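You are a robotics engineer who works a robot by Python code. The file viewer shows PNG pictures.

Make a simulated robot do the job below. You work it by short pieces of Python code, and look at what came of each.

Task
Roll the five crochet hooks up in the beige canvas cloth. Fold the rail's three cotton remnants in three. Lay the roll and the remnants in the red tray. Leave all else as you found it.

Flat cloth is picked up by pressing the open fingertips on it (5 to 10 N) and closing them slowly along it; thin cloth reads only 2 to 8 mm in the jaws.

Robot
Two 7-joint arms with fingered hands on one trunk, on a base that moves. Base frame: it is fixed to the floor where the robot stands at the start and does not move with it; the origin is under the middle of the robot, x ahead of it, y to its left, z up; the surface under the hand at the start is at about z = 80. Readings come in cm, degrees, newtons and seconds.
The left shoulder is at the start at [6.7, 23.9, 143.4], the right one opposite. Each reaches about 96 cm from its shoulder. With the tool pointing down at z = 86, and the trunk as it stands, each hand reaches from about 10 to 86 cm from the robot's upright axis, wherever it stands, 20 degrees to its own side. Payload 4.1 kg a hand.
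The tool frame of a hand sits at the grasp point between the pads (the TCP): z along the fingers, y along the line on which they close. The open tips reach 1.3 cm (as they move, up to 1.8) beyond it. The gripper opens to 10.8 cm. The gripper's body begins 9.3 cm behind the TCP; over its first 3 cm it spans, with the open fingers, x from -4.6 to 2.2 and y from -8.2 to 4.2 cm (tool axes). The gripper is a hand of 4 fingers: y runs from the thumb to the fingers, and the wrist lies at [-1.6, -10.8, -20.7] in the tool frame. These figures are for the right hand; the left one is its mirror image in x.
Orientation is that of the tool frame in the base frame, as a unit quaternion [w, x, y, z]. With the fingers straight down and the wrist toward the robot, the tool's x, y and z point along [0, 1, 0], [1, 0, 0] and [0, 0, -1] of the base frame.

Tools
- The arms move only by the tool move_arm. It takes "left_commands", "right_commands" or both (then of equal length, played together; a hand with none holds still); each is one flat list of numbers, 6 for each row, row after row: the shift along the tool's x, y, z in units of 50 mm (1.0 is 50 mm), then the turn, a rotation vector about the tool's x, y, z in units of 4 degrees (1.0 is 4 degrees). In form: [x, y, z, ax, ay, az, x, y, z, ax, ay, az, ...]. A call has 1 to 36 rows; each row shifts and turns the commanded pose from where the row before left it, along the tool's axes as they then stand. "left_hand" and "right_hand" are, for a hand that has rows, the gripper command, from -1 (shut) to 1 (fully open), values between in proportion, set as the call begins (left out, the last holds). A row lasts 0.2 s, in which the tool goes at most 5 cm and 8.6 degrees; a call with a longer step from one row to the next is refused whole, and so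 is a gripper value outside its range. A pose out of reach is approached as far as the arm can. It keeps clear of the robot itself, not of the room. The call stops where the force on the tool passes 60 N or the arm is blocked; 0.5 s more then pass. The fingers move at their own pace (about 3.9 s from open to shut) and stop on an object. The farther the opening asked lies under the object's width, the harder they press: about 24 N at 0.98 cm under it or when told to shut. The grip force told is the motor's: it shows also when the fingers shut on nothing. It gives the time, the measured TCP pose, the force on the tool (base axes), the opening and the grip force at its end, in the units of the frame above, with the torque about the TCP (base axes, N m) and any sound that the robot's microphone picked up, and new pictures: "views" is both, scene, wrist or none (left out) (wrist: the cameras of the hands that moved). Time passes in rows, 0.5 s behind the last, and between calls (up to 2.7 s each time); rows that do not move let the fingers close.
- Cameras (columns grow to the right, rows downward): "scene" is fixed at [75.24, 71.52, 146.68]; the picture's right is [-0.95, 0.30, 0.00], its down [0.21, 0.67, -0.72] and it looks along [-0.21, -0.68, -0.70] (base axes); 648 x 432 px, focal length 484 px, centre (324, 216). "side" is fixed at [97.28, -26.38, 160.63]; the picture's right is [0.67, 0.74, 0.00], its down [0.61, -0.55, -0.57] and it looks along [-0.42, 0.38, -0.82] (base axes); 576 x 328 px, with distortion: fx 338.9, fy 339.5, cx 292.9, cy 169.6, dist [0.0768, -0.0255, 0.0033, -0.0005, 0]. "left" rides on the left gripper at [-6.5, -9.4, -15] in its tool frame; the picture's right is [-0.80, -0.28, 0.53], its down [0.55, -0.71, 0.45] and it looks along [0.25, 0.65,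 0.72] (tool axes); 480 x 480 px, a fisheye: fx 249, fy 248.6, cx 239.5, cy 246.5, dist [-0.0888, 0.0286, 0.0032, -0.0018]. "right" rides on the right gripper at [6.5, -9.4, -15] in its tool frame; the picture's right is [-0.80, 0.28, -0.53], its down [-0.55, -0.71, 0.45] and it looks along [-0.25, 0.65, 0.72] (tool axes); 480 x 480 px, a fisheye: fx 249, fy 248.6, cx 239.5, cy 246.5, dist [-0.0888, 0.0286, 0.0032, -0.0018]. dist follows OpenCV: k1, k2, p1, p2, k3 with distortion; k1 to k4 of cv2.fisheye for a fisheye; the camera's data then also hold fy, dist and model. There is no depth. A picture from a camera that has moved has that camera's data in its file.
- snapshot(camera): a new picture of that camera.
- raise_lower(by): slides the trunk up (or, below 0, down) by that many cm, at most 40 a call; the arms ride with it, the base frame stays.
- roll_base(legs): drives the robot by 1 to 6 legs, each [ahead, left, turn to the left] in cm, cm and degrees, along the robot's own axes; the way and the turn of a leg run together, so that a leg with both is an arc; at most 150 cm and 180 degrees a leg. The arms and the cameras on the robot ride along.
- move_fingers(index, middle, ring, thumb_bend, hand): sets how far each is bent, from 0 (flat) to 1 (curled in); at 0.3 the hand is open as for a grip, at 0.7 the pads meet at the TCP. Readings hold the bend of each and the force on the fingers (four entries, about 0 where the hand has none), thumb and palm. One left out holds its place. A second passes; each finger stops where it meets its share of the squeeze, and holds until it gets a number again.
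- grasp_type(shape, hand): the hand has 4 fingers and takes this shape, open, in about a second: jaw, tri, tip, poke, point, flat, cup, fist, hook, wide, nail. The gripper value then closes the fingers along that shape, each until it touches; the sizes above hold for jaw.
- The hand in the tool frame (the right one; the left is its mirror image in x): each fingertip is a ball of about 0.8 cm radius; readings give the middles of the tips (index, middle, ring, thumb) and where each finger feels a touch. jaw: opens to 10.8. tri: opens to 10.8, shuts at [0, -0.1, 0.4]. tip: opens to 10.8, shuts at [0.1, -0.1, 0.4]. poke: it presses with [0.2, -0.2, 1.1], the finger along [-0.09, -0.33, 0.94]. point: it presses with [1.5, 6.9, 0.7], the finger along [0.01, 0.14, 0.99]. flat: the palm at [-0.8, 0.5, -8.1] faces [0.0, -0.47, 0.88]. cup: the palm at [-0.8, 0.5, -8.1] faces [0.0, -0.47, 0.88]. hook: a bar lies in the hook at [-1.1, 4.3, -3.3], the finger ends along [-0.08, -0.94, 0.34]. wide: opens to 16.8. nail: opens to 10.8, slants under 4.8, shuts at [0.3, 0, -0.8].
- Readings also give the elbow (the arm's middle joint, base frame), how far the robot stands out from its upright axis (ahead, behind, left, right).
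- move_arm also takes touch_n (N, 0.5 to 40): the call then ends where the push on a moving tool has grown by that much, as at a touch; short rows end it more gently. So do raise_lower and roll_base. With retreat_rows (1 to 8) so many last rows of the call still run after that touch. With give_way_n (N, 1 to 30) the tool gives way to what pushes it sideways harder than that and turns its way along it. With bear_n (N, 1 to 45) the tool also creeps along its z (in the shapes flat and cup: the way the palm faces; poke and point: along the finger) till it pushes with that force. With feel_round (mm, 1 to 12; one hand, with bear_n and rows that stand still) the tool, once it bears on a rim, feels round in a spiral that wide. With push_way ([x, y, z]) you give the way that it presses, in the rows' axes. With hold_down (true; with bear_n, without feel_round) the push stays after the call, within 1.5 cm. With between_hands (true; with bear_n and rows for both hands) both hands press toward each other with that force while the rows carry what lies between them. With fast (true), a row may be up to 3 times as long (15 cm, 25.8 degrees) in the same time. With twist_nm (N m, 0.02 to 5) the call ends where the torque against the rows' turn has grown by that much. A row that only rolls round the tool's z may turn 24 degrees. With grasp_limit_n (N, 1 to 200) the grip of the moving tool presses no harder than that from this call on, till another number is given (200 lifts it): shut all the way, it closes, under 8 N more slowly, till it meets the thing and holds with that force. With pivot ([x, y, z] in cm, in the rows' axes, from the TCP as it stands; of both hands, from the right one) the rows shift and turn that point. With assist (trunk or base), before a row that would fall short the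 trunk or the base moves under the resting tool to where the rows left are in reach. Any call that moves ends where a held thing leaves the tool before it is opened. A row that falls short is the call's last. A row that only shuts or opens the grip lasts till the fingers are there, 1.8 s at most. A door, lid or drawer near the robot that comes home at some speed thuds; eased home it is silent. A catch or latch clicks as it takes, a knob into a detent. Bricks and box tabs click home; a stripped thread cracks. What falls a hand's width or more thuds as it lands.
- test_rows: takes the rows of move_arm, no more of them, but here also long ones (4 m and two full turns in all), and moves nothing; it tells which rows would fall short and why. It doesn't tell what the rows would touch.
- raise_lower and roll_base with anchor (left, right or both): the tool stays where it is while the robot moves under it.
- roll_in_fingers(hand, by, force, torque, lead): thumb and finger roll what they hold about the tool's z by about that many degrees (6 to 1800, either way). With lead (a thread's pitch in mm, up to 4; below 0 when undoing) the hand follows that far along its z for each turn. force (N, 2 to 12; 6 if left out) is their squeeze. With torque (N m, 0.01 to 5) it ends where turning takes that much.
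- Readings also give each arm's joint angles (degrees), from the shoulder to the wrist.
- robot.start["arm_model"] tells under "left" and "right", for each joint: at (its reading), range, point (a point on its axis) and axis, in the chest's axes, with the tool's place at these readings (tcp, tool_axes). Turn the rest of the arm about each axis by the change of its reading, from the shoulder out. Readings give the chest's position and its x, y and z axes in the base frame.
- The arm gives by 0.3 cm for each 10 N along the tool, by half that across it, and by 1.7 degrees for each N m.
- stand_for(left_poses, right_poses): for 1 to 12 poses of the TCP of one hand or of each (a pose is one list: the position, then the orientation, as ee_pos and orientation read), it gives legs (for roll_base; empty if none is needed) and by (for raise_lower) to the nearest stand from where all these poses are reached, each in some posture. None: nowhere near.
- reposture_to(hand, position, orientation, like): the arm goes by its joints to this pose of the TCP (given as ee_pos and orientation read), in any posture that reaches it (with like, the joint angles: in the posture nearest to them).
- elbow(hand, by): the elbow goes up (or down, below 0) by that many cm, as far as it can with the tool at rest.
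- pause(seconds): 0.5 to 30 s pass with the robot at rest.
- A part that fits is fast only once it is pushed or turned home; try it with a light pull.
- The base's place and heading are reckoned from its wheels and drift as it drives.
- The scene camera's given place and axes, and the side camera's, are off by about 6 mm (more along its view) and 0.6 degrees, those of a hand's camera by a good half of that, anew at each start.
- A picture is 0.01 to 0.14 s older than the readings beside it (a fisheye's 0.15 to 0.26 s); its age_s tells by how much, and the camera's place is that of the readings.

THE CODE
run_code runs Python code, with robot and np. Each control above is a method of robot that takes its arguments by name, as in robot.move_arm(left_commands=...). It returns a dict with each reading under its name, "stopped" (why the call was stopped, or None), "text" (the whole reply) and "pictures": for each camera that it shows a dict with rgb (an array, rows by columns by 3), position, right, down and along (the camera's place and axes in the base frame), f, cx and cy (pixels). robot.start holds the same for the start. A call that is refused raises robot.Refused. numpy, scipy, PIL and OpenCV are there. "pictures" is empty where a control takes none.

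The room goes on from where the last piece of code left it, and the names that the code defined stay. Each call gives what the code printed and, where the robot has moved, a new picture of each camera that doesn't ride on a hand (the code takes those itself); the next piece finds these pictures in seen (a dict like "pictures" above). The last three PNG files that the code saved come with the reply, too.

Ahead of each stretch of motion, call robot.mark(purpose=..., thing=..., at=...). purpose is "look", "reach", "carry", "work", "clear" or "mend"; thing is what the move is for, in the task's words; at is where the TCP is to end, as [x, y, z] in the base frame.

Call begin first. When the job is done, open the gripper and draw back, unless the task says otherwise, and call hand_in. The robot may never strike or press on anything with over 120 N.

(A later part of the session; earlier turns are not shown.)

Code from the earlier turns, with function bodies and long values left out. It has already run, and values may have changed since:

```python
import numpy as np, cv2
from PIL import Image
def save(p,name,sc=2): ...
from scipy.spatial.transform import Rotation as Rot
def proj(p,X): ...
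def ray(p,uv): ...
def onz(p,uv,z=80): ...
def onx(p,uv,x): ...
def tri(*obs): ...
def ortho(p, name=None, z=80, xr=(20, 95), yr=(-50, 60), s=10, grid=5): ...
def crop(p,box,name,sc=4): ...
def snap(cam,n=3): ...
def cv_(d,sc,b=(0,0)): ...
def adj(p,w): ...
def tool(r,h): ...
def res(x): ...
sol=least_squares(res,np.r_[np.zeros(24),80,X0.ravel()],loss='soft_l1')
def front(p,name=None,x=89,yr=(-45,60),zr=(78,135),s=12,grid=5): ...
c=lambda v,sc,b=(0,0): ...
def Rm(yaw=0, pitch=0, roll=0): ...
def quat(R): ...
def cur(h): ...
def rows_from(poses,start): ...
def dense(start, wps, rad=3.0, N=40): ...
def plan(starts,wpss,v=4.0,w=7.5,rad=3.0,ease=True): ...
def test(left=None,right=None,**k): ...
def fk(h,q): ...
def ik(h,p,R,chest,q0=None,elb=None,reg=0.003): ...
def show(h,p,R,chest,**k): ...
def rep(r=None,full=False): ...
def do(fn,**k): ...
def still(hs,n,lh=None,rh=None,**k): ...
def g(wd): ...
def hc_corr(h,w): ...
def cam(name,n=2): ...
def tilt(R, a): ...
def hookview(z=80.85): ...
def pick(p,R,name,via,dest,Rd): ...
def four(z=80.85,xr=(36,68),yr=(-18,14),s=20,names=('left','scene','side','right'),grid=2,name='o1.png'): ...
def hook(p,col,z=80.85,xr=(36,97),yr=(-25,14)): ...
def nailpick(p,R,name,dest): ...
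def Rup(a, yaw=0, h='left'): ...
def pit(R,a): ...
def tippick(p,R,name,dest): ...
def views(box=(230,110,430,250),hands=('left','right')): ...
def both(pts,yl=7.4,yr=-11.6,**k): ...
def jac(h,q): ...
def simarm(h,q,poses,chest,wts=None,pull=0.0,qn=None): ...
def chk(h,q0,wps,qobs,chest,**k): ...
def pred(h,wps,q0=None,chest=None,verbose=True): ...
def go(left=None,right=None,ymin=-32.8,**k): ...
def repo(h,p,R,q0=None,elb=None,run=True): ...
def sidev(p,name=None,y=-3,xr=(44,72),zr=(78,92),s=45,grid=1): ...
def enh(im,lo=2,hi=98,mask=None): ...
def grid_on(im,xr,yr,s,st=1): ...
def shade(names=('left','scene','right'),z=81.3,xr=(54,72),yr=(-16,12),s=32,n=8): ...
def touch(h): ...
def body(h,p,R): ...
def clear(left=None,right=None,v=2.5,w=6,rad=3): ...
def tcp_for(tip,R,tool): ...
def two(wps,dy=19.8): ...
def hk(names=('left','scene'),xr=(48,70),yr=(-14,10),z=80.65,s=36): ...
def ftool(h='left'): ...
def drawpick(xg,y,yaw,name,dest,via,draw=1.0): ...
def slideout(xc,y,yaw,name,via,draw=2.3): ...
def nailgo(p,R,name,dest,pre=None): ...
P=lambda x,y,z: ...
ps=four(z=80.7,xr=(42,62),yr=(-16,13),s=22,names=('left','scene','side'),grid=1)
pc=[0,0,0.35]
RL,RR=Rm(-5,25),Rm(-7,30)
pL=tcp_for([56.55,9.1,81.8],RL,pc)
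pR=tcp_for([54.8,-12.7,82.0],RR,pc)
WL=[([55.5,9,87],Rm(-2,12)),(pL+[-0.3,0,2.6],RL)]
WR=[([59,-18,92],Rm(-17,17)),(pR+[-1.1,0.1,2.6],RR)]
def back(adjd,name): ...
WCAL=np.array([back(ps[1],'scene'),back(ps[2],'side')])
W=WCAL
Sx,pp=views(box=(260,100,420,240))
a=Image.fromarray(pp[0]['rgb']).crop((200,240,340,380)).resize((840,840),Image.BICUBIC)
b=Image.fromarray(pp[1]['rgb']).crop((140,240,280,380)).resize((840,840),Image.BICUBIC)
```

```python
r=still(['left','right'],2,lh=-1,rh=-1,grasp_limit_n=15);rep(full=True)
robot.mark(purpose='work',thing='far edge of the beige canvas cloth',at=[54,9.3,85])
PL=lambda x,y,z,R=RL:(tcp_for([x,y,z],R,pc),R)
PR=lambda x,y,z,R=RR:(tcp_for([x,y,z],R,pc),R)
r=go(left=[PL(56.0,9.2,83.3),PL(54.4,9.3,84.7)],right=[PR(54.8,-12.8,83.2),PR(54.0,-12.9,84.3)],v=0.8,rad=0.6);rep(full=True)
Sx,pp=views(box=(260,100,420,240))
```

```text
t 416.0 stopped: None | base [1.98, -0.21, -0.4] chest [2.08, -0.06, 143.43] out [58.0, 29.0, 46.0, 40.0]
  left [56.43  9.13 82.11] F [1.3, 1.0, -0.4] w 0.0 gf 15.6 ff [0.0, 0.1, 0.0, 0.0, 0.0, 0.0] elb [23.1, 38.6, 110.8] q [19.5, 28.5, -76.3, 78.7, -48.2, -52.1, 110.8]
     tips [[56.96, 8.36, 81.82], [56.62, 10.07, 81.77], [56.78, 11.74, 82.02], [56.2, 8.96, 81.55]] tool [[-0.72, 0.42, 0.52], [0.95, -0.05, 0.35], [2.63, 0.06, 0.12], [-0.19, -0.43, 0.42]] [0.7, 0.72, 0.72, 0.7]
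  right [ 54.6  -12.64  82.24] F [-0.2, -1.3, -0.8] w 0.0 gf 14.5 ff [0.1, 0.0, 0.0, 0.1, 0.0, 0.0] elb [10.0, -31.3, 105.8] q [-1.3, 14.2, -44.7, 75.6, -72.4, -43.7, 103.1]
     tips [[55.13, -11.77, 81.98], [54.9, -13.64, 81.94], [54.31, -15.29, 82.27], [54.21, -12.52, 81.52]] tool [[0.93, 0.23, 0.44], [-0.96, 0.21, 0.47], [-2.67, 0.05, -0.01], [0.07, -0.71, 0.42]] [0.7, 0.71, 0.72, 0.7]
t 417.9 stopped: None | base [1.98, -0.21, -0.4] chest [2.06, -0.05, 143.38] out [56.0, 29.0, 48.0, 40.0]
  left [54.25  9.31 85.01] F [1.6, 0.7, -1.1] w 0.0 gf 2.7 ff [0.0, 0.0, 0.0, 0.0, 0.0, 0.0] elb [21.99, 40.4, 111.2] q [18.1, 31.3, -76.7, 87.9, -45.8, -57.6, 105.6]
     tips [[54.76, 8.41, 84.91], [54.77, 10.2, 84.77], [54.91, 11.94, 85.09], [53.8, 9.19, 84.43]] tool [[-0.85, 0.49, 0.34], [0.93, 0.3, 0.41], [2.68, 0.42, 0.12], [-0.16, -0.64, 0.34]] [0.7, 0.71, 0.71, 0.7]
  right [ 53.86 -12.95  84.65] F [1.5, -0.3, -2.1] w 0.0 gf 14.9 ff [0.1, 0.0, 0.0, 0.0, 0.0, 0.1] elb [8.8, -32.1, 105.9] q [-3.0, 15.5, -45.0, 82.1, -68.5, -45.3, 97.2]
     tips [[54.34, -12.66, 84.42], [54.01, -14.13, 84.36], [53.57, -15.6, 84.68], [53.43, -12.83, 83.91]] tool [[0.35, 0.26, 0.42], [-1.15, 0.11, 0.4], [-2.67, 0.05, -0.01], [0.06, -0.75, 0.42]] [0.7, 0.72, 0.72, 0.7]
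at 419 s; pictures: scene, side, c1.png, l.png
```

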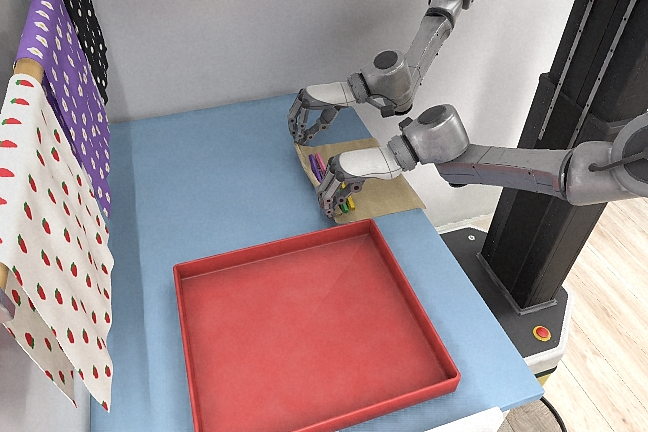

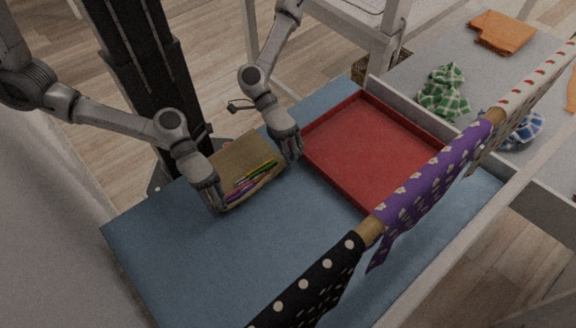

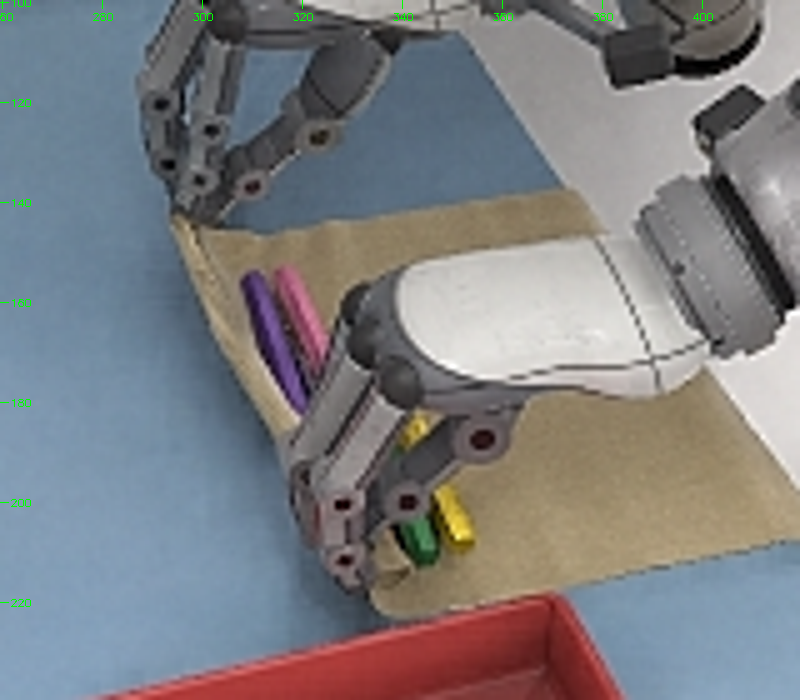

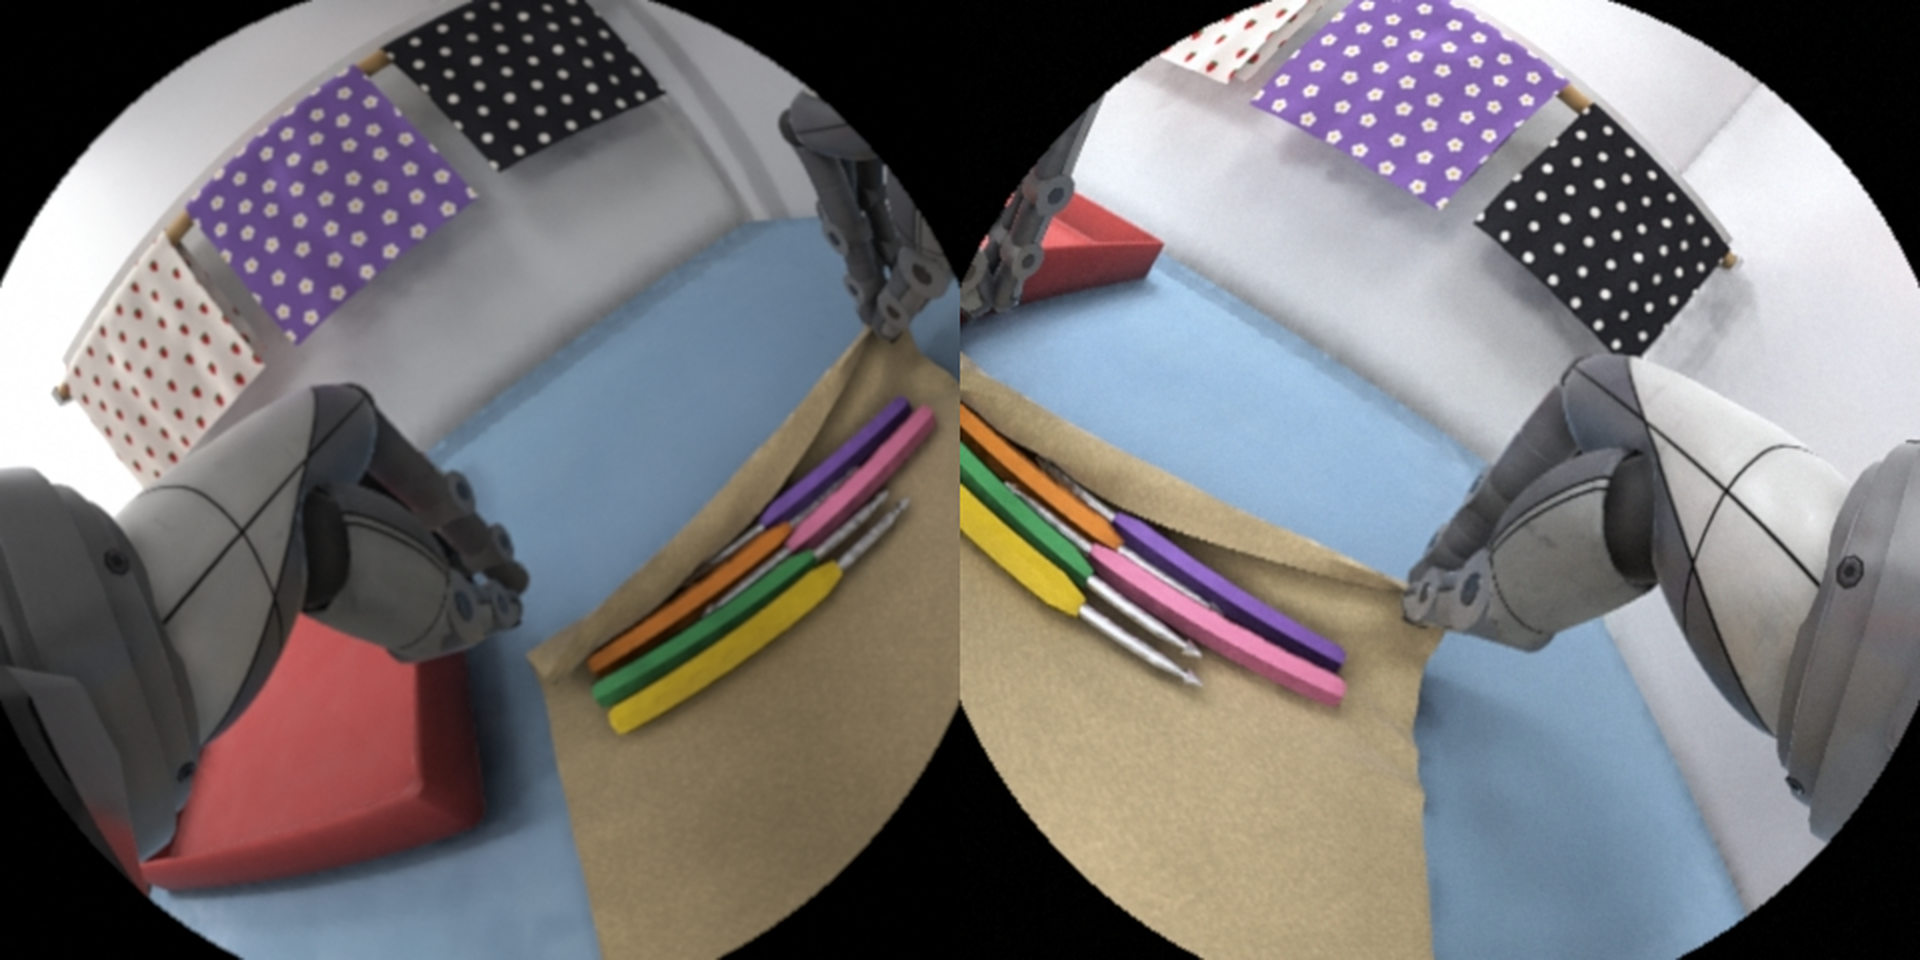

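```python
L4=cam('left',6);R4=cam('right',5);S4=cam('scene',6);D4=cam('side',8)
crop(L4,(240,240,400,375),'c1.png',9)
crop(S4,(310,180,365,230),'c2.png',16)
crop(D4,(210,145,300,220),'c3.png',12)
```

```text
at 419 s; pictures: c1.png, c2.png, c3.png
```

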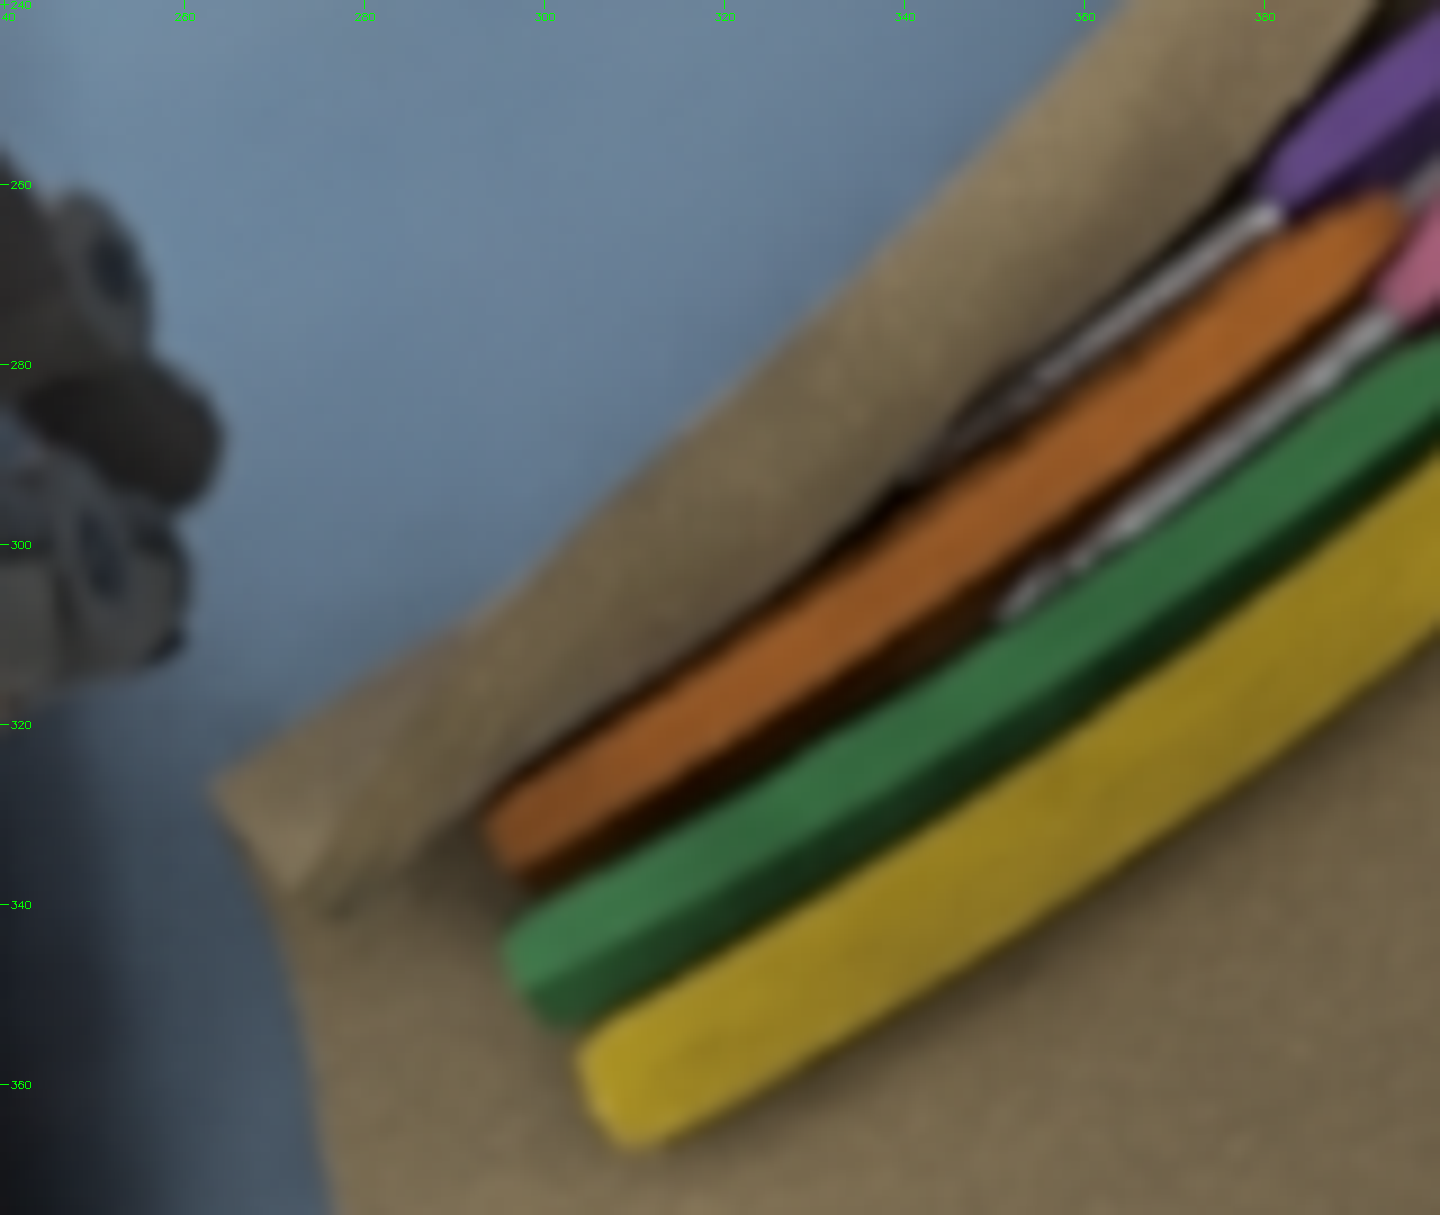

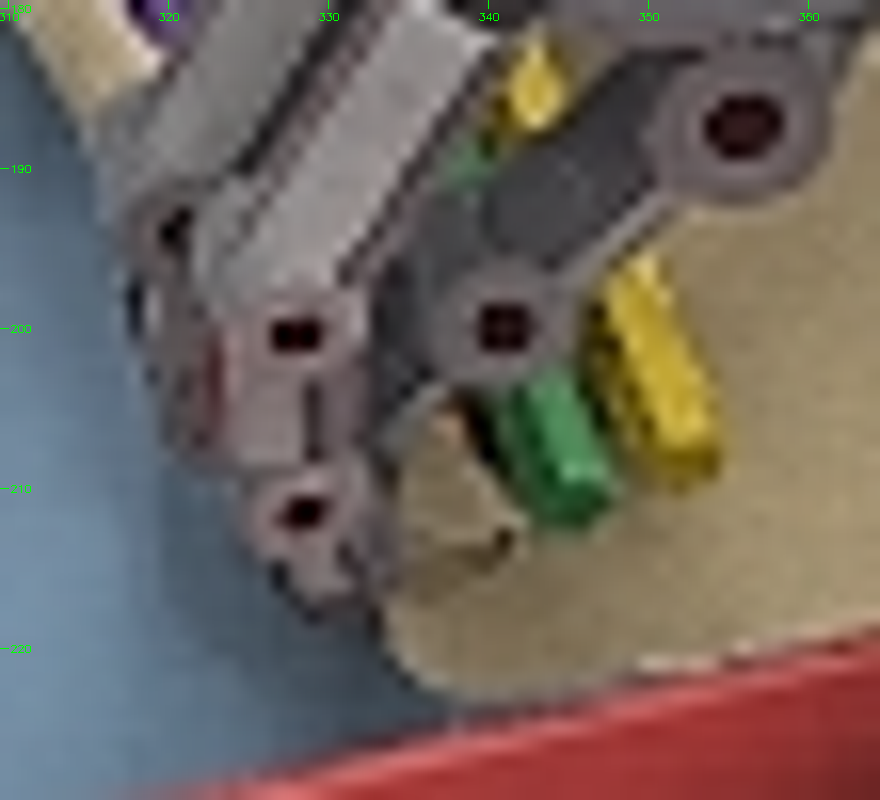

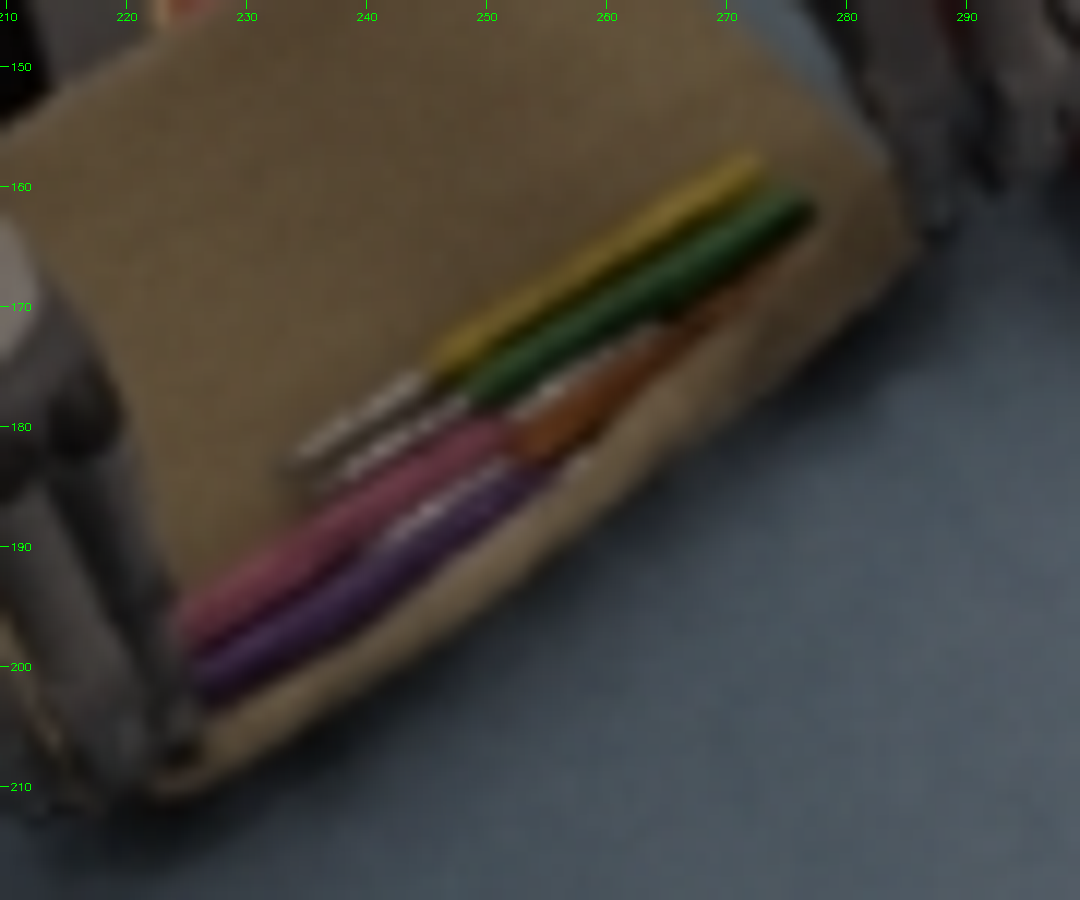

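```python
print('corner',tri((L4,(277,341)),(S4,(341.3,213.5))))
print('c2',tri((L4,(271,338.5)),(S4,(338,215))))
print('apex',tri((L4,(263,327)),(S4,(333.5,218)),(D4,(286,165))))
print('green butt',tri((L4,(298.5,349)),(S4,(345.5,210.8)),(D4,(276.5,161))))
print('yellow butt',tri((L4,(307,362)),(S4,(352.5,208.7)),(D4,(272.5,158))))
for z in(80.2,81,81.5,82,82.5,83): print(z,onz(L4,(263,327),z).round(1),onz(L4,(277,341),z).round(1),onz(S4,(338,223),z).round(1))
ps=four(z=80.7,xr=(42,62),yr=(-16,13),s=22,names=('left','side','right'),grid=1)
crop(R4,(0,170,260,360),'c2.png',6)
```

```text
corner (array([51.78,  9.1 , 81.53]), [0.03, 0.03])
c2 (array([52.47,  9.45, 81.58]), [0.15, 0.15])
apex (array([53.63,  9.5 , 81.54]), [0.46, 0.21, 0.52])
green butt (array([50.45,  7.99, 80.88]), [0.09, 0.08, 0.11])
yellow butt (array([48.9 ,  7.78, 80.87]), [0.11, 0.13, 0.16])
80.2 [55.7 10.6 80.2] [53.   9.6 80.2] [52.8 10.  80.2]
81 [54.7 10.2 81. ] [52.3  9.3 81. ] [53.  10.8 81. ]
81.5 [54.2 10.  81.5] [51.8  9.1 81.5] [53.2 11.2 81.5]
82 [53.6  9.8 82. ] [51.3  8.9 82. ] [53.4 11.7 82. ]
82.5 [53.   9.5 82.5] [50.8  8.7 82.5] [53.6 12.2 82.5]
83 [52.4  9.3 83. ] [50.3  8.6 83. ] [53.7 12.6 83. ]
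at 419 s; pictures: o1.png, c2.png
```

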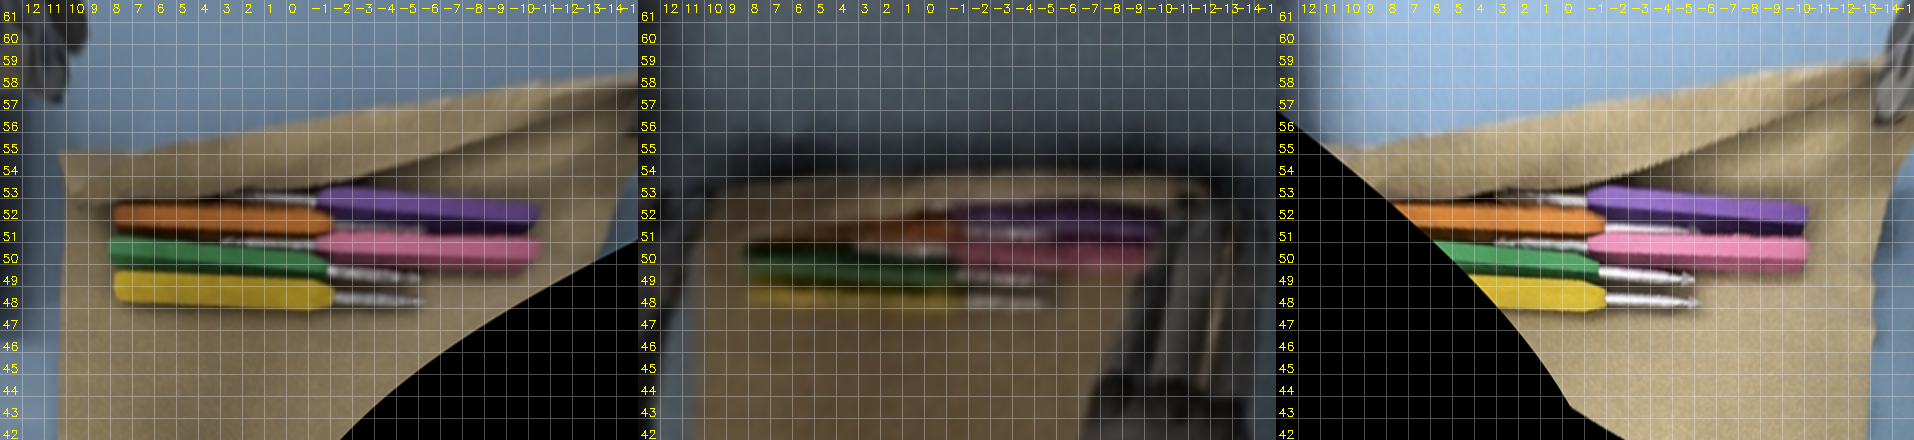

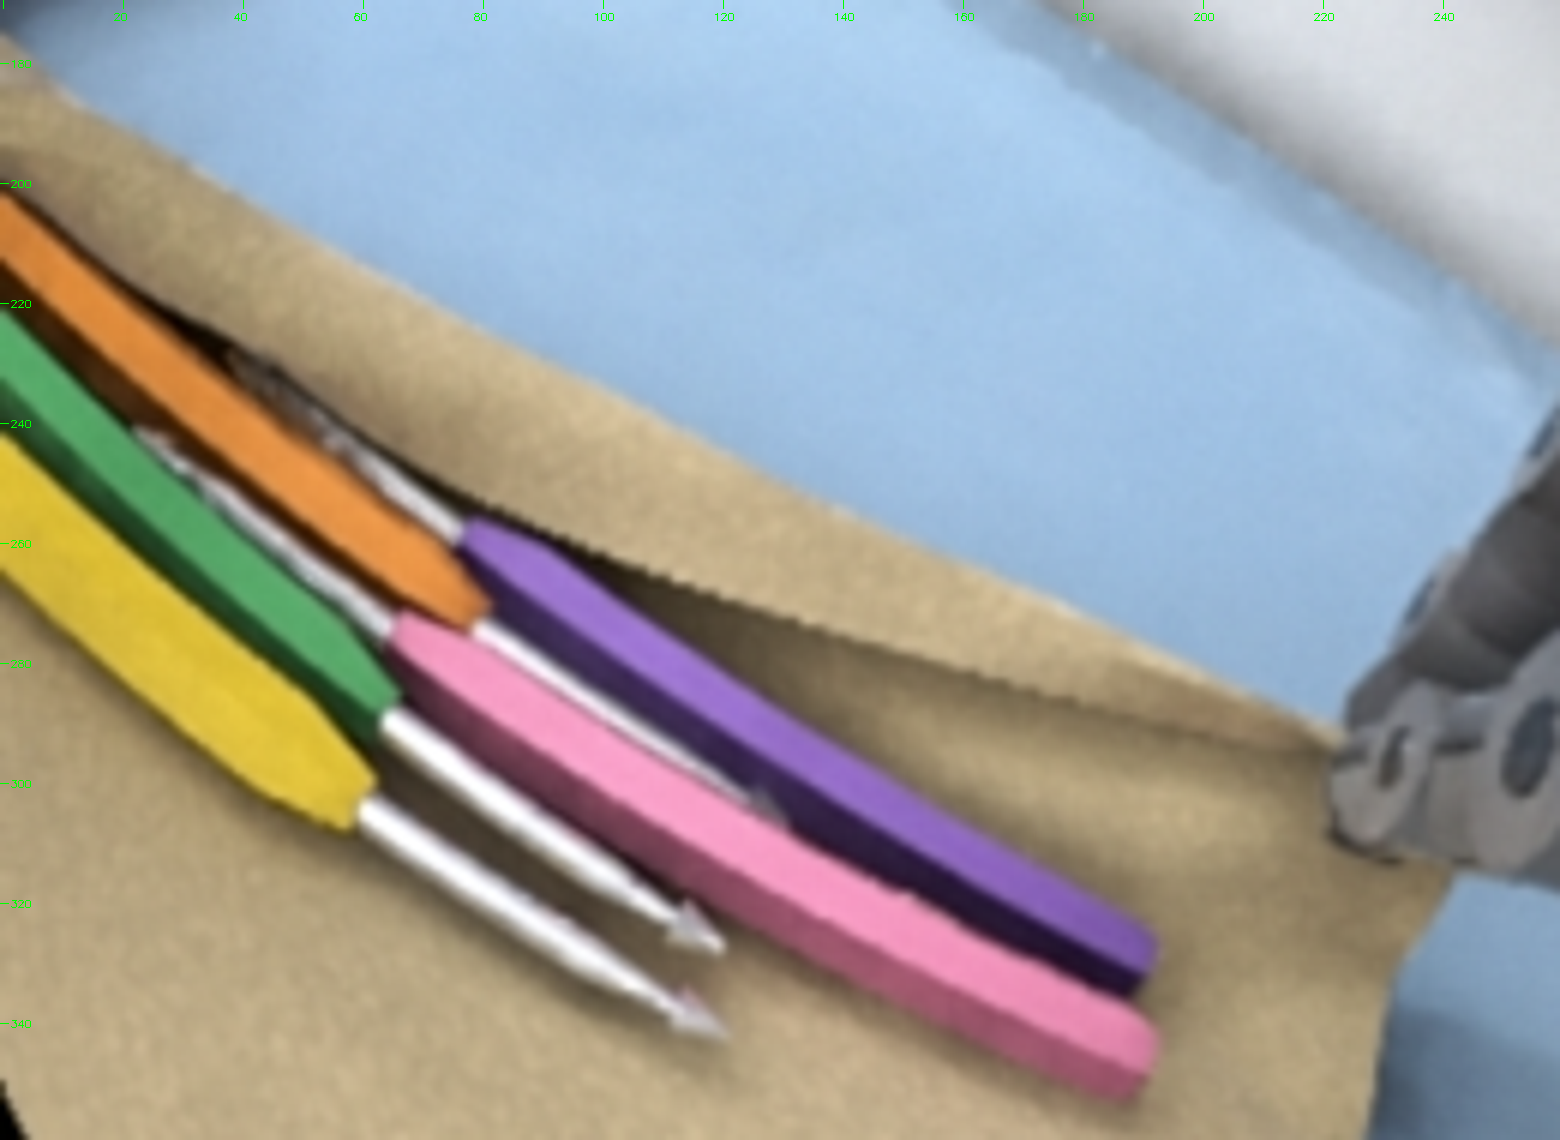

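```python
RL=Rm(-12,38);tt=[0.0,-1.9,0.3]
T=lambda x,y,z:(tcp_for([x,y,z],RL,tt),RL)
robot.mark(purpose='mend',thing='far left corner of the beige canvas cloth',at=T(52.5,8.85,81.02)[0].round(1).tolist())
w_=[T(50.6,9.5,83.6),T(50.2,9.4,81.05),T(52.5,8.85,81.02)]
clear(w_,None)
r=go(left=w_,lh=g(2.2),v=0.8,w=4,rad=0.5);rep(full=True);touch('left')
L4=cam('left',4);R4=cam('right',4);S4=cam('scene',5)
crop(L4,(200,220,400,375),'c1.png',7)
crop(S4,(300,170,375,235),'c2.png',12)
crop(R4,(0,120,120,250),'c3.png',7)
```

```text
clear [4.  5.3 7.  7.  6.4]
t 421.9 stopped: None | base [1.98, -0.21, -0.4] chest [2.05, -0.05, 143.38] out [56.0, 29.0, 47.0, 40.0]
  left [53.78  8.55 82.5 ] F [1.0, -0.1, -1.2] w 2.09 gf 0.1 ff [0.0, 0.0, 0.1, 0.1, 0.1, 0.0] elb [21.6, 39.7, 110.7] q [17.6, 30.2, -79.2, 73.6, -73.2, -52.6, 129.6]
     tips [[55.26, 7.32, 83.18], [55.72, 9.16, 83.33], [55.85, 10.87, 83.58], [52.46, 8.99, 81.06]] tool [[-0.89, 1.76, 0.51], [1.0, 1.91, 0.43], [2.7, 1.88, 0.08], [0.16, -1.98, 0.29]] [0.62, 0.62, 0.62, 0.62]
  right [ 53.87 -12.94  84.65] F [1.4, -0.4, -1.7] w 0.0 gf 14.8 ff [0.0, 0.1, 0.0, 0.1, 0.0, 0.1] elb [8.8, -32.1, 105.9] q [-3.0, 15.5, -45.0, 82.1, -68.5, -45.3, 97.2]
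     tips [[54.35, -12.65, 84.42], [54.02, -14.12, 84.36], [53.58, -15.59, 84.68], [53.44, -12.82, 83.91]] tool [[0.35, 0.26, 0.42], [-1.15, 0.11, 0.4], [-2.67, 0.05, -0.01], [0.06, -0.75, 0.42]] [0.7, 0.72, 0.72, 0.7]
left touch [] [0.0, 0.0, 0.1, 0.1, 0.1, 0.0]
at 422 s; pictures: scene, side, c1.png, c2.png, c3.png
```

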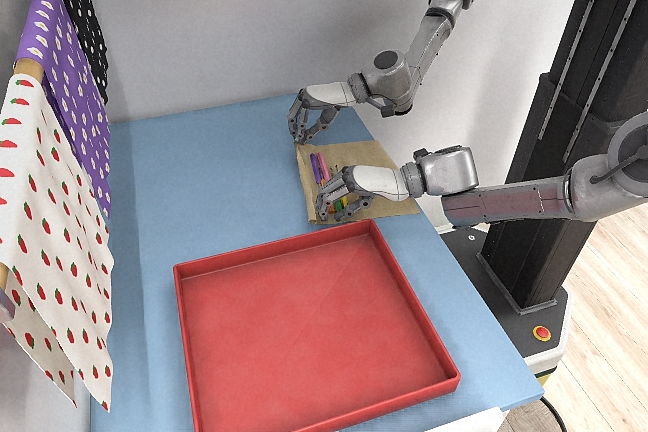

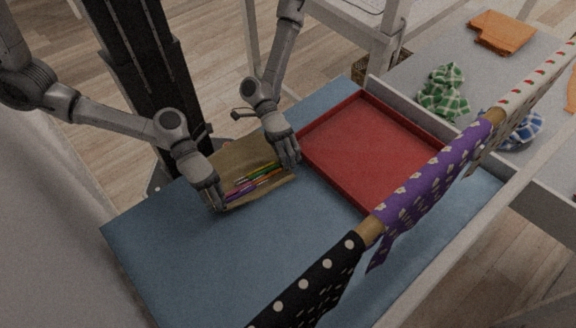

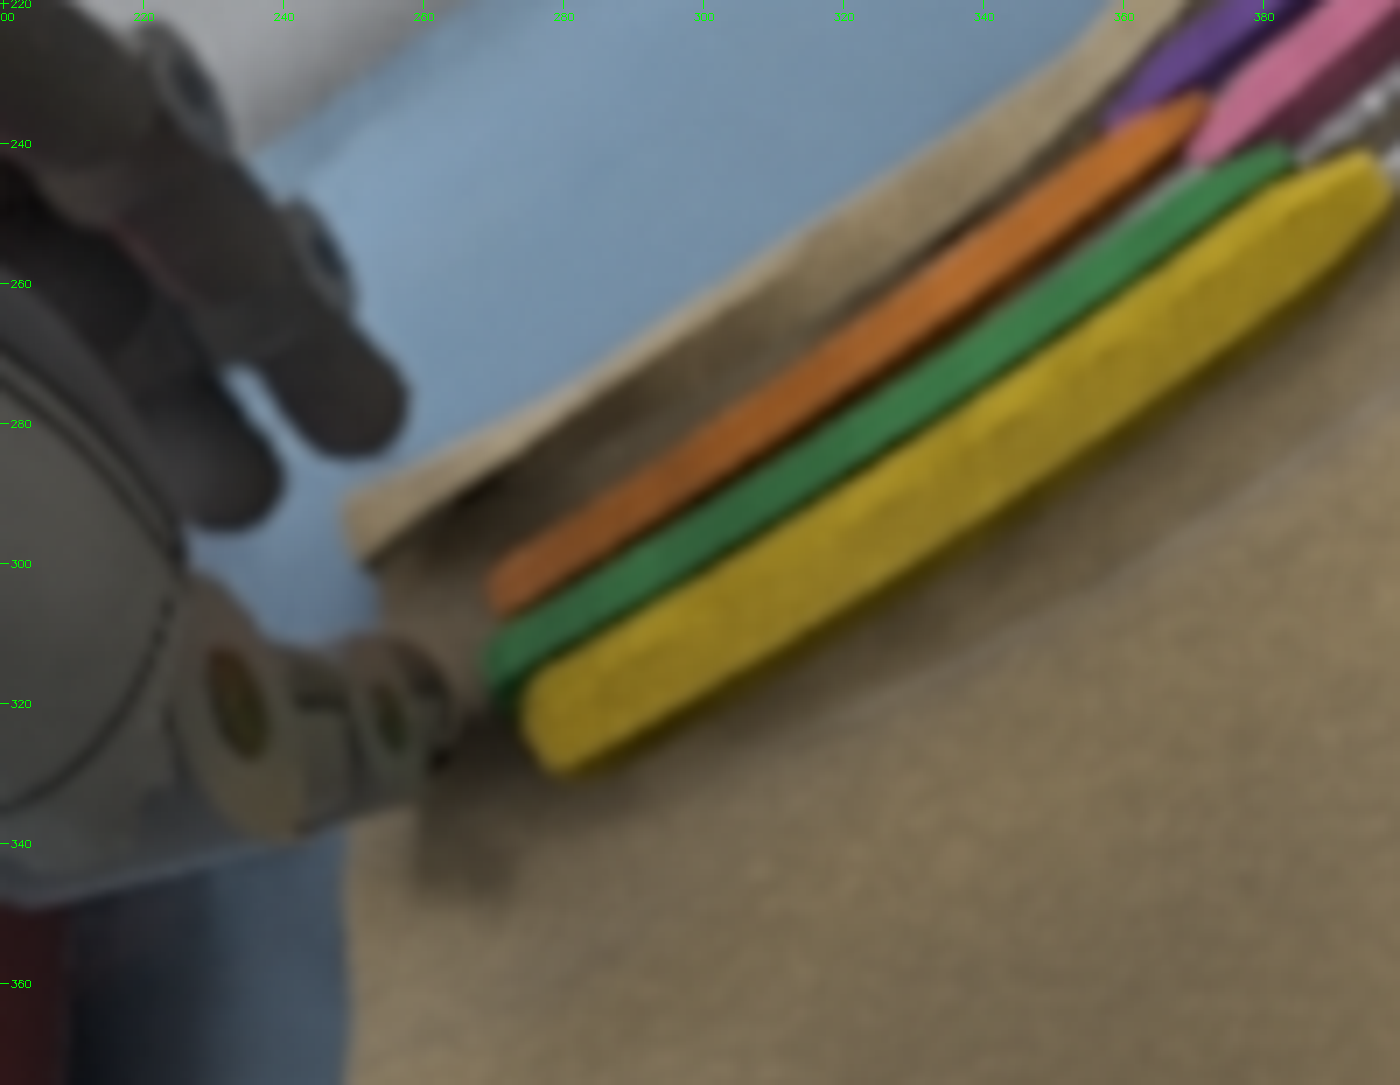

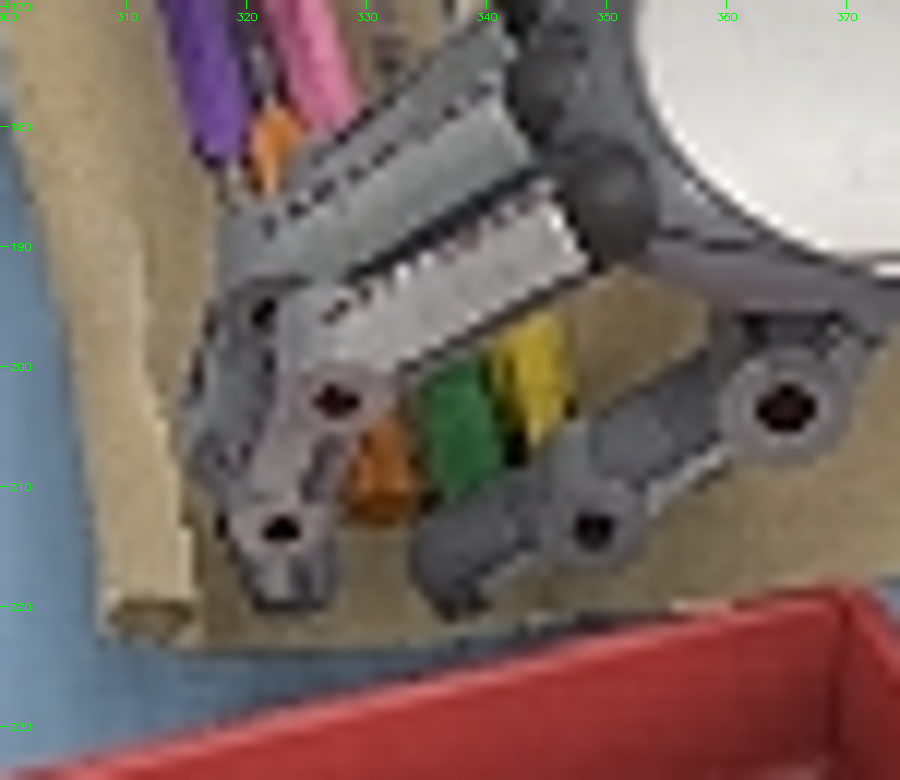

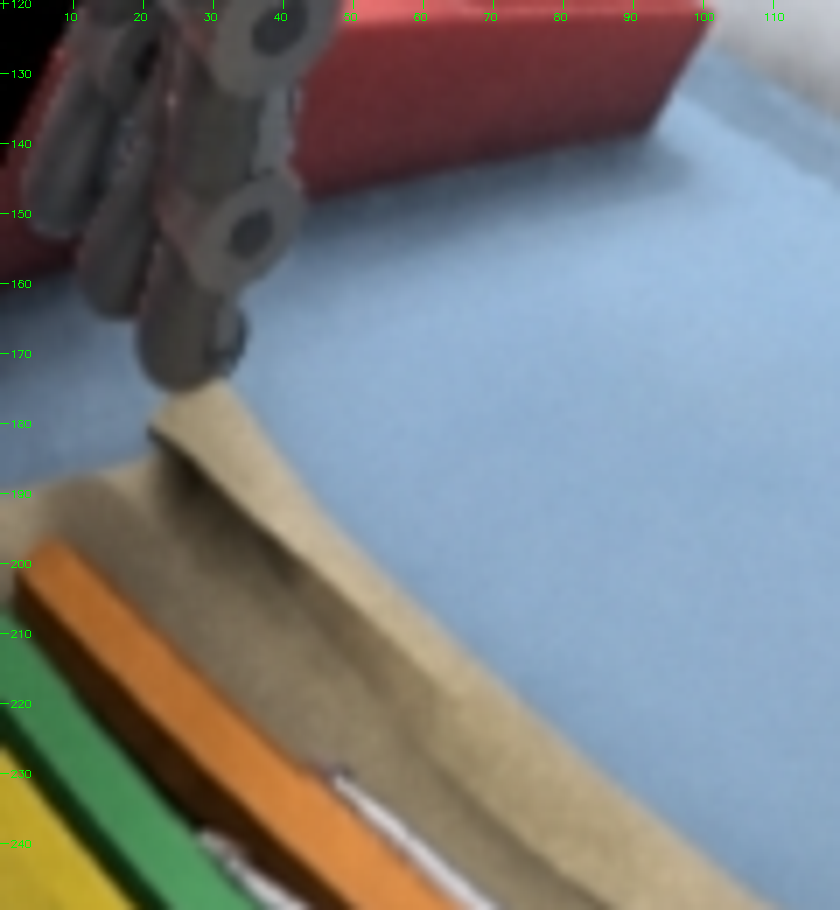

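```python
print('corner',tri((L4,(252,300)),(S4,(315.3,219.5)),(R4,(21,181))))
print('apex',tri((L4,(249,291)),(S4,(309,220)),(R4,(31,173.5))))
print('orange butt',tri((L4,(270.5,304)),(S4,(331,211.5)),(R4,(4,201))))
print('base',onz(S4,(314,223.3),80.1),onz(R4,(22,185),80.1))
ps=four(z=80.5,xr=(33,62),yr=(-16,13),s=20,names=('left','scene','right'),grid=1)
```

```text
corner (array([56.74,  8.63, 80.89]), [0.05, 0.16, 0.12])
apex (array([58.08,  8.59, 81.28]), [0.08, 0.03, 0.09])
orange butt (array([53.17,  7.32, 80.9 ]), [0.16, 0.11, 0.22])
base [57.14352163  8.61281004 80.1       ] [57.3528697   8.96351949 80.1       ]
at 422 s; pictures: o1.png
```

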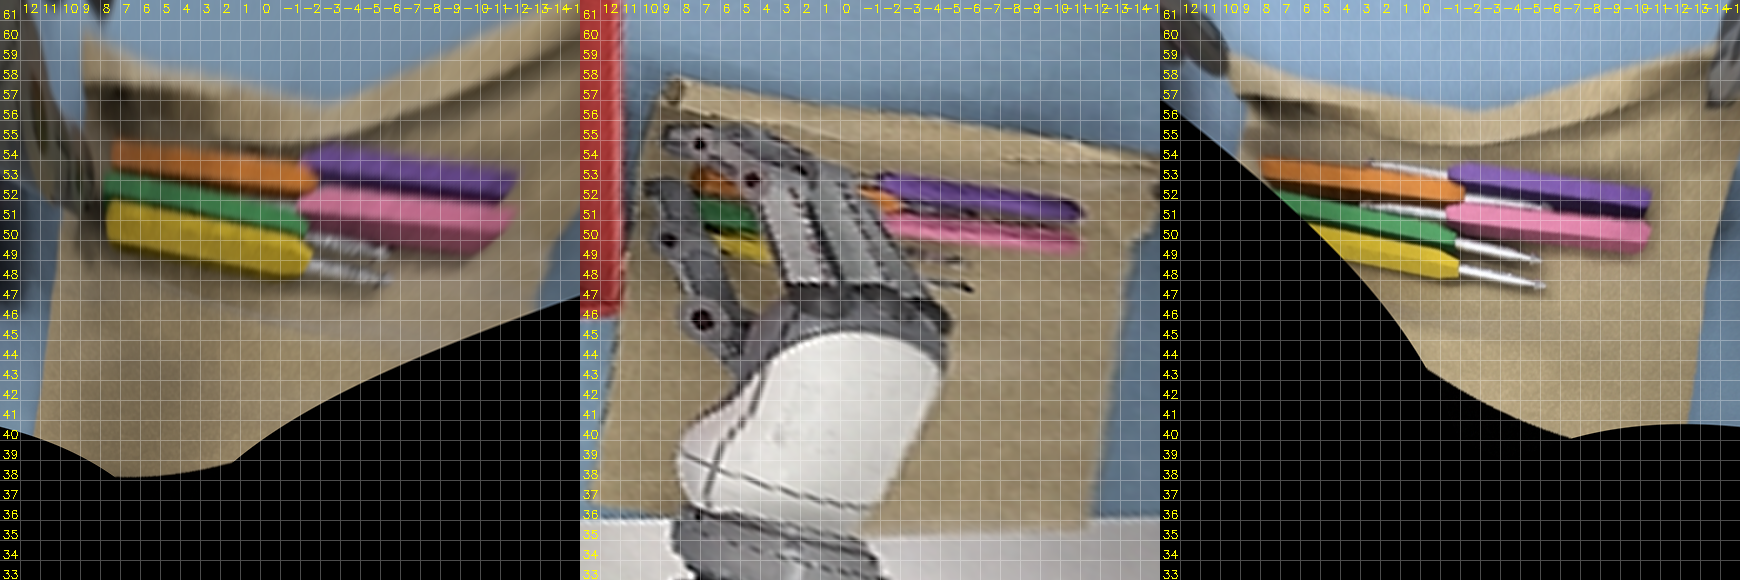

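```python
RL=Rm(-8,3)
robot.mark(purpose='mend',thing='far left corner of the beige canvas cloth',at=[57.6,7.5,81.5])
p_,R_=cur('left')
w_=[(p_+[0.3,0,2.0],Rm(-11,30)),([57.3,7.55,84.0],RL),([57.55,7.5,81.6],RL)]
clear(w_,None)
r=go(left=w_,v=1.3,w=6,rad=0.8)
r=still(['left'],3,bear_n=4);rep(full=True);touch('left')
L4=cam('left',3);crop(L4,(180,220,380,375),'c1.png',6)
```

```text
clear [5.6 4.6 4.1 4.  4.4 5.2 5.9 5.5]
   > left_touch: [-, -, -, [-0.38, -2.35, 1.29]]
t 425.5 stopped: None | base [1.98, -0.21, -0.4] chest [2.07, -0.07, 143.38] out [62.0, 29.0, 45.0, 40.0]
  left [57.61  7.49 81.46] F [0.9, 1.4, 4.3] w 2.2 gf 0.0 ff [0.1, 0.1, 0.0, 0.0, 0.4, 0.0] elb [29.4, 37.6, 113.6] q [29.7, 28.4, -78.8, 84.8, -7.6, -53.9, 86.2]
     tips [[59.25, 6.36, 81.04], [59.66, 8.21, 81.13], [59.85, 9.9, 81.49], [55.64, 7.87, 81.07]] tool [[-0.89, 1.76, 0.51], [1.0, 1.91, 0.43], [2.7, 1.88, 0.08], [0.1, -2.02, 0.29]] [0.62, 0.62, 0.62, 0.61]
  right [ 53.84 -12.91  84.66] F [2.9, -0.3, -1.9] w 0.0 gf 14.9 ff [0.0, 0.0, 0.0, 0.0, 0.1, 0.0] elb [8.7, -32.1, 105.9] q [-3.0, 15.5, -45.0, 82.2, -68.5, -45.4, 97.2]
     tips [[54.32, -12.62, 84.43], [53.99, -14.09, 84.37], [53.55, -15.56, 84.69], [53.41, -12.79, 83.92]] tool [[0.35, 0.26, 0.42], [-1.15, 0.11, 0.4], [-2.67, 0.05, -0.01], [0.06, -0.75, 0.42]] [0.7, 0.72, 0.72, 0.7]
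left touch [('thumb', [55.3, 7.43, 80.05])] [0.1, 0.1, 0.0, 0.0, 0.4, 0.0]
at 425 s; pictures: scene, side, c1.png
```

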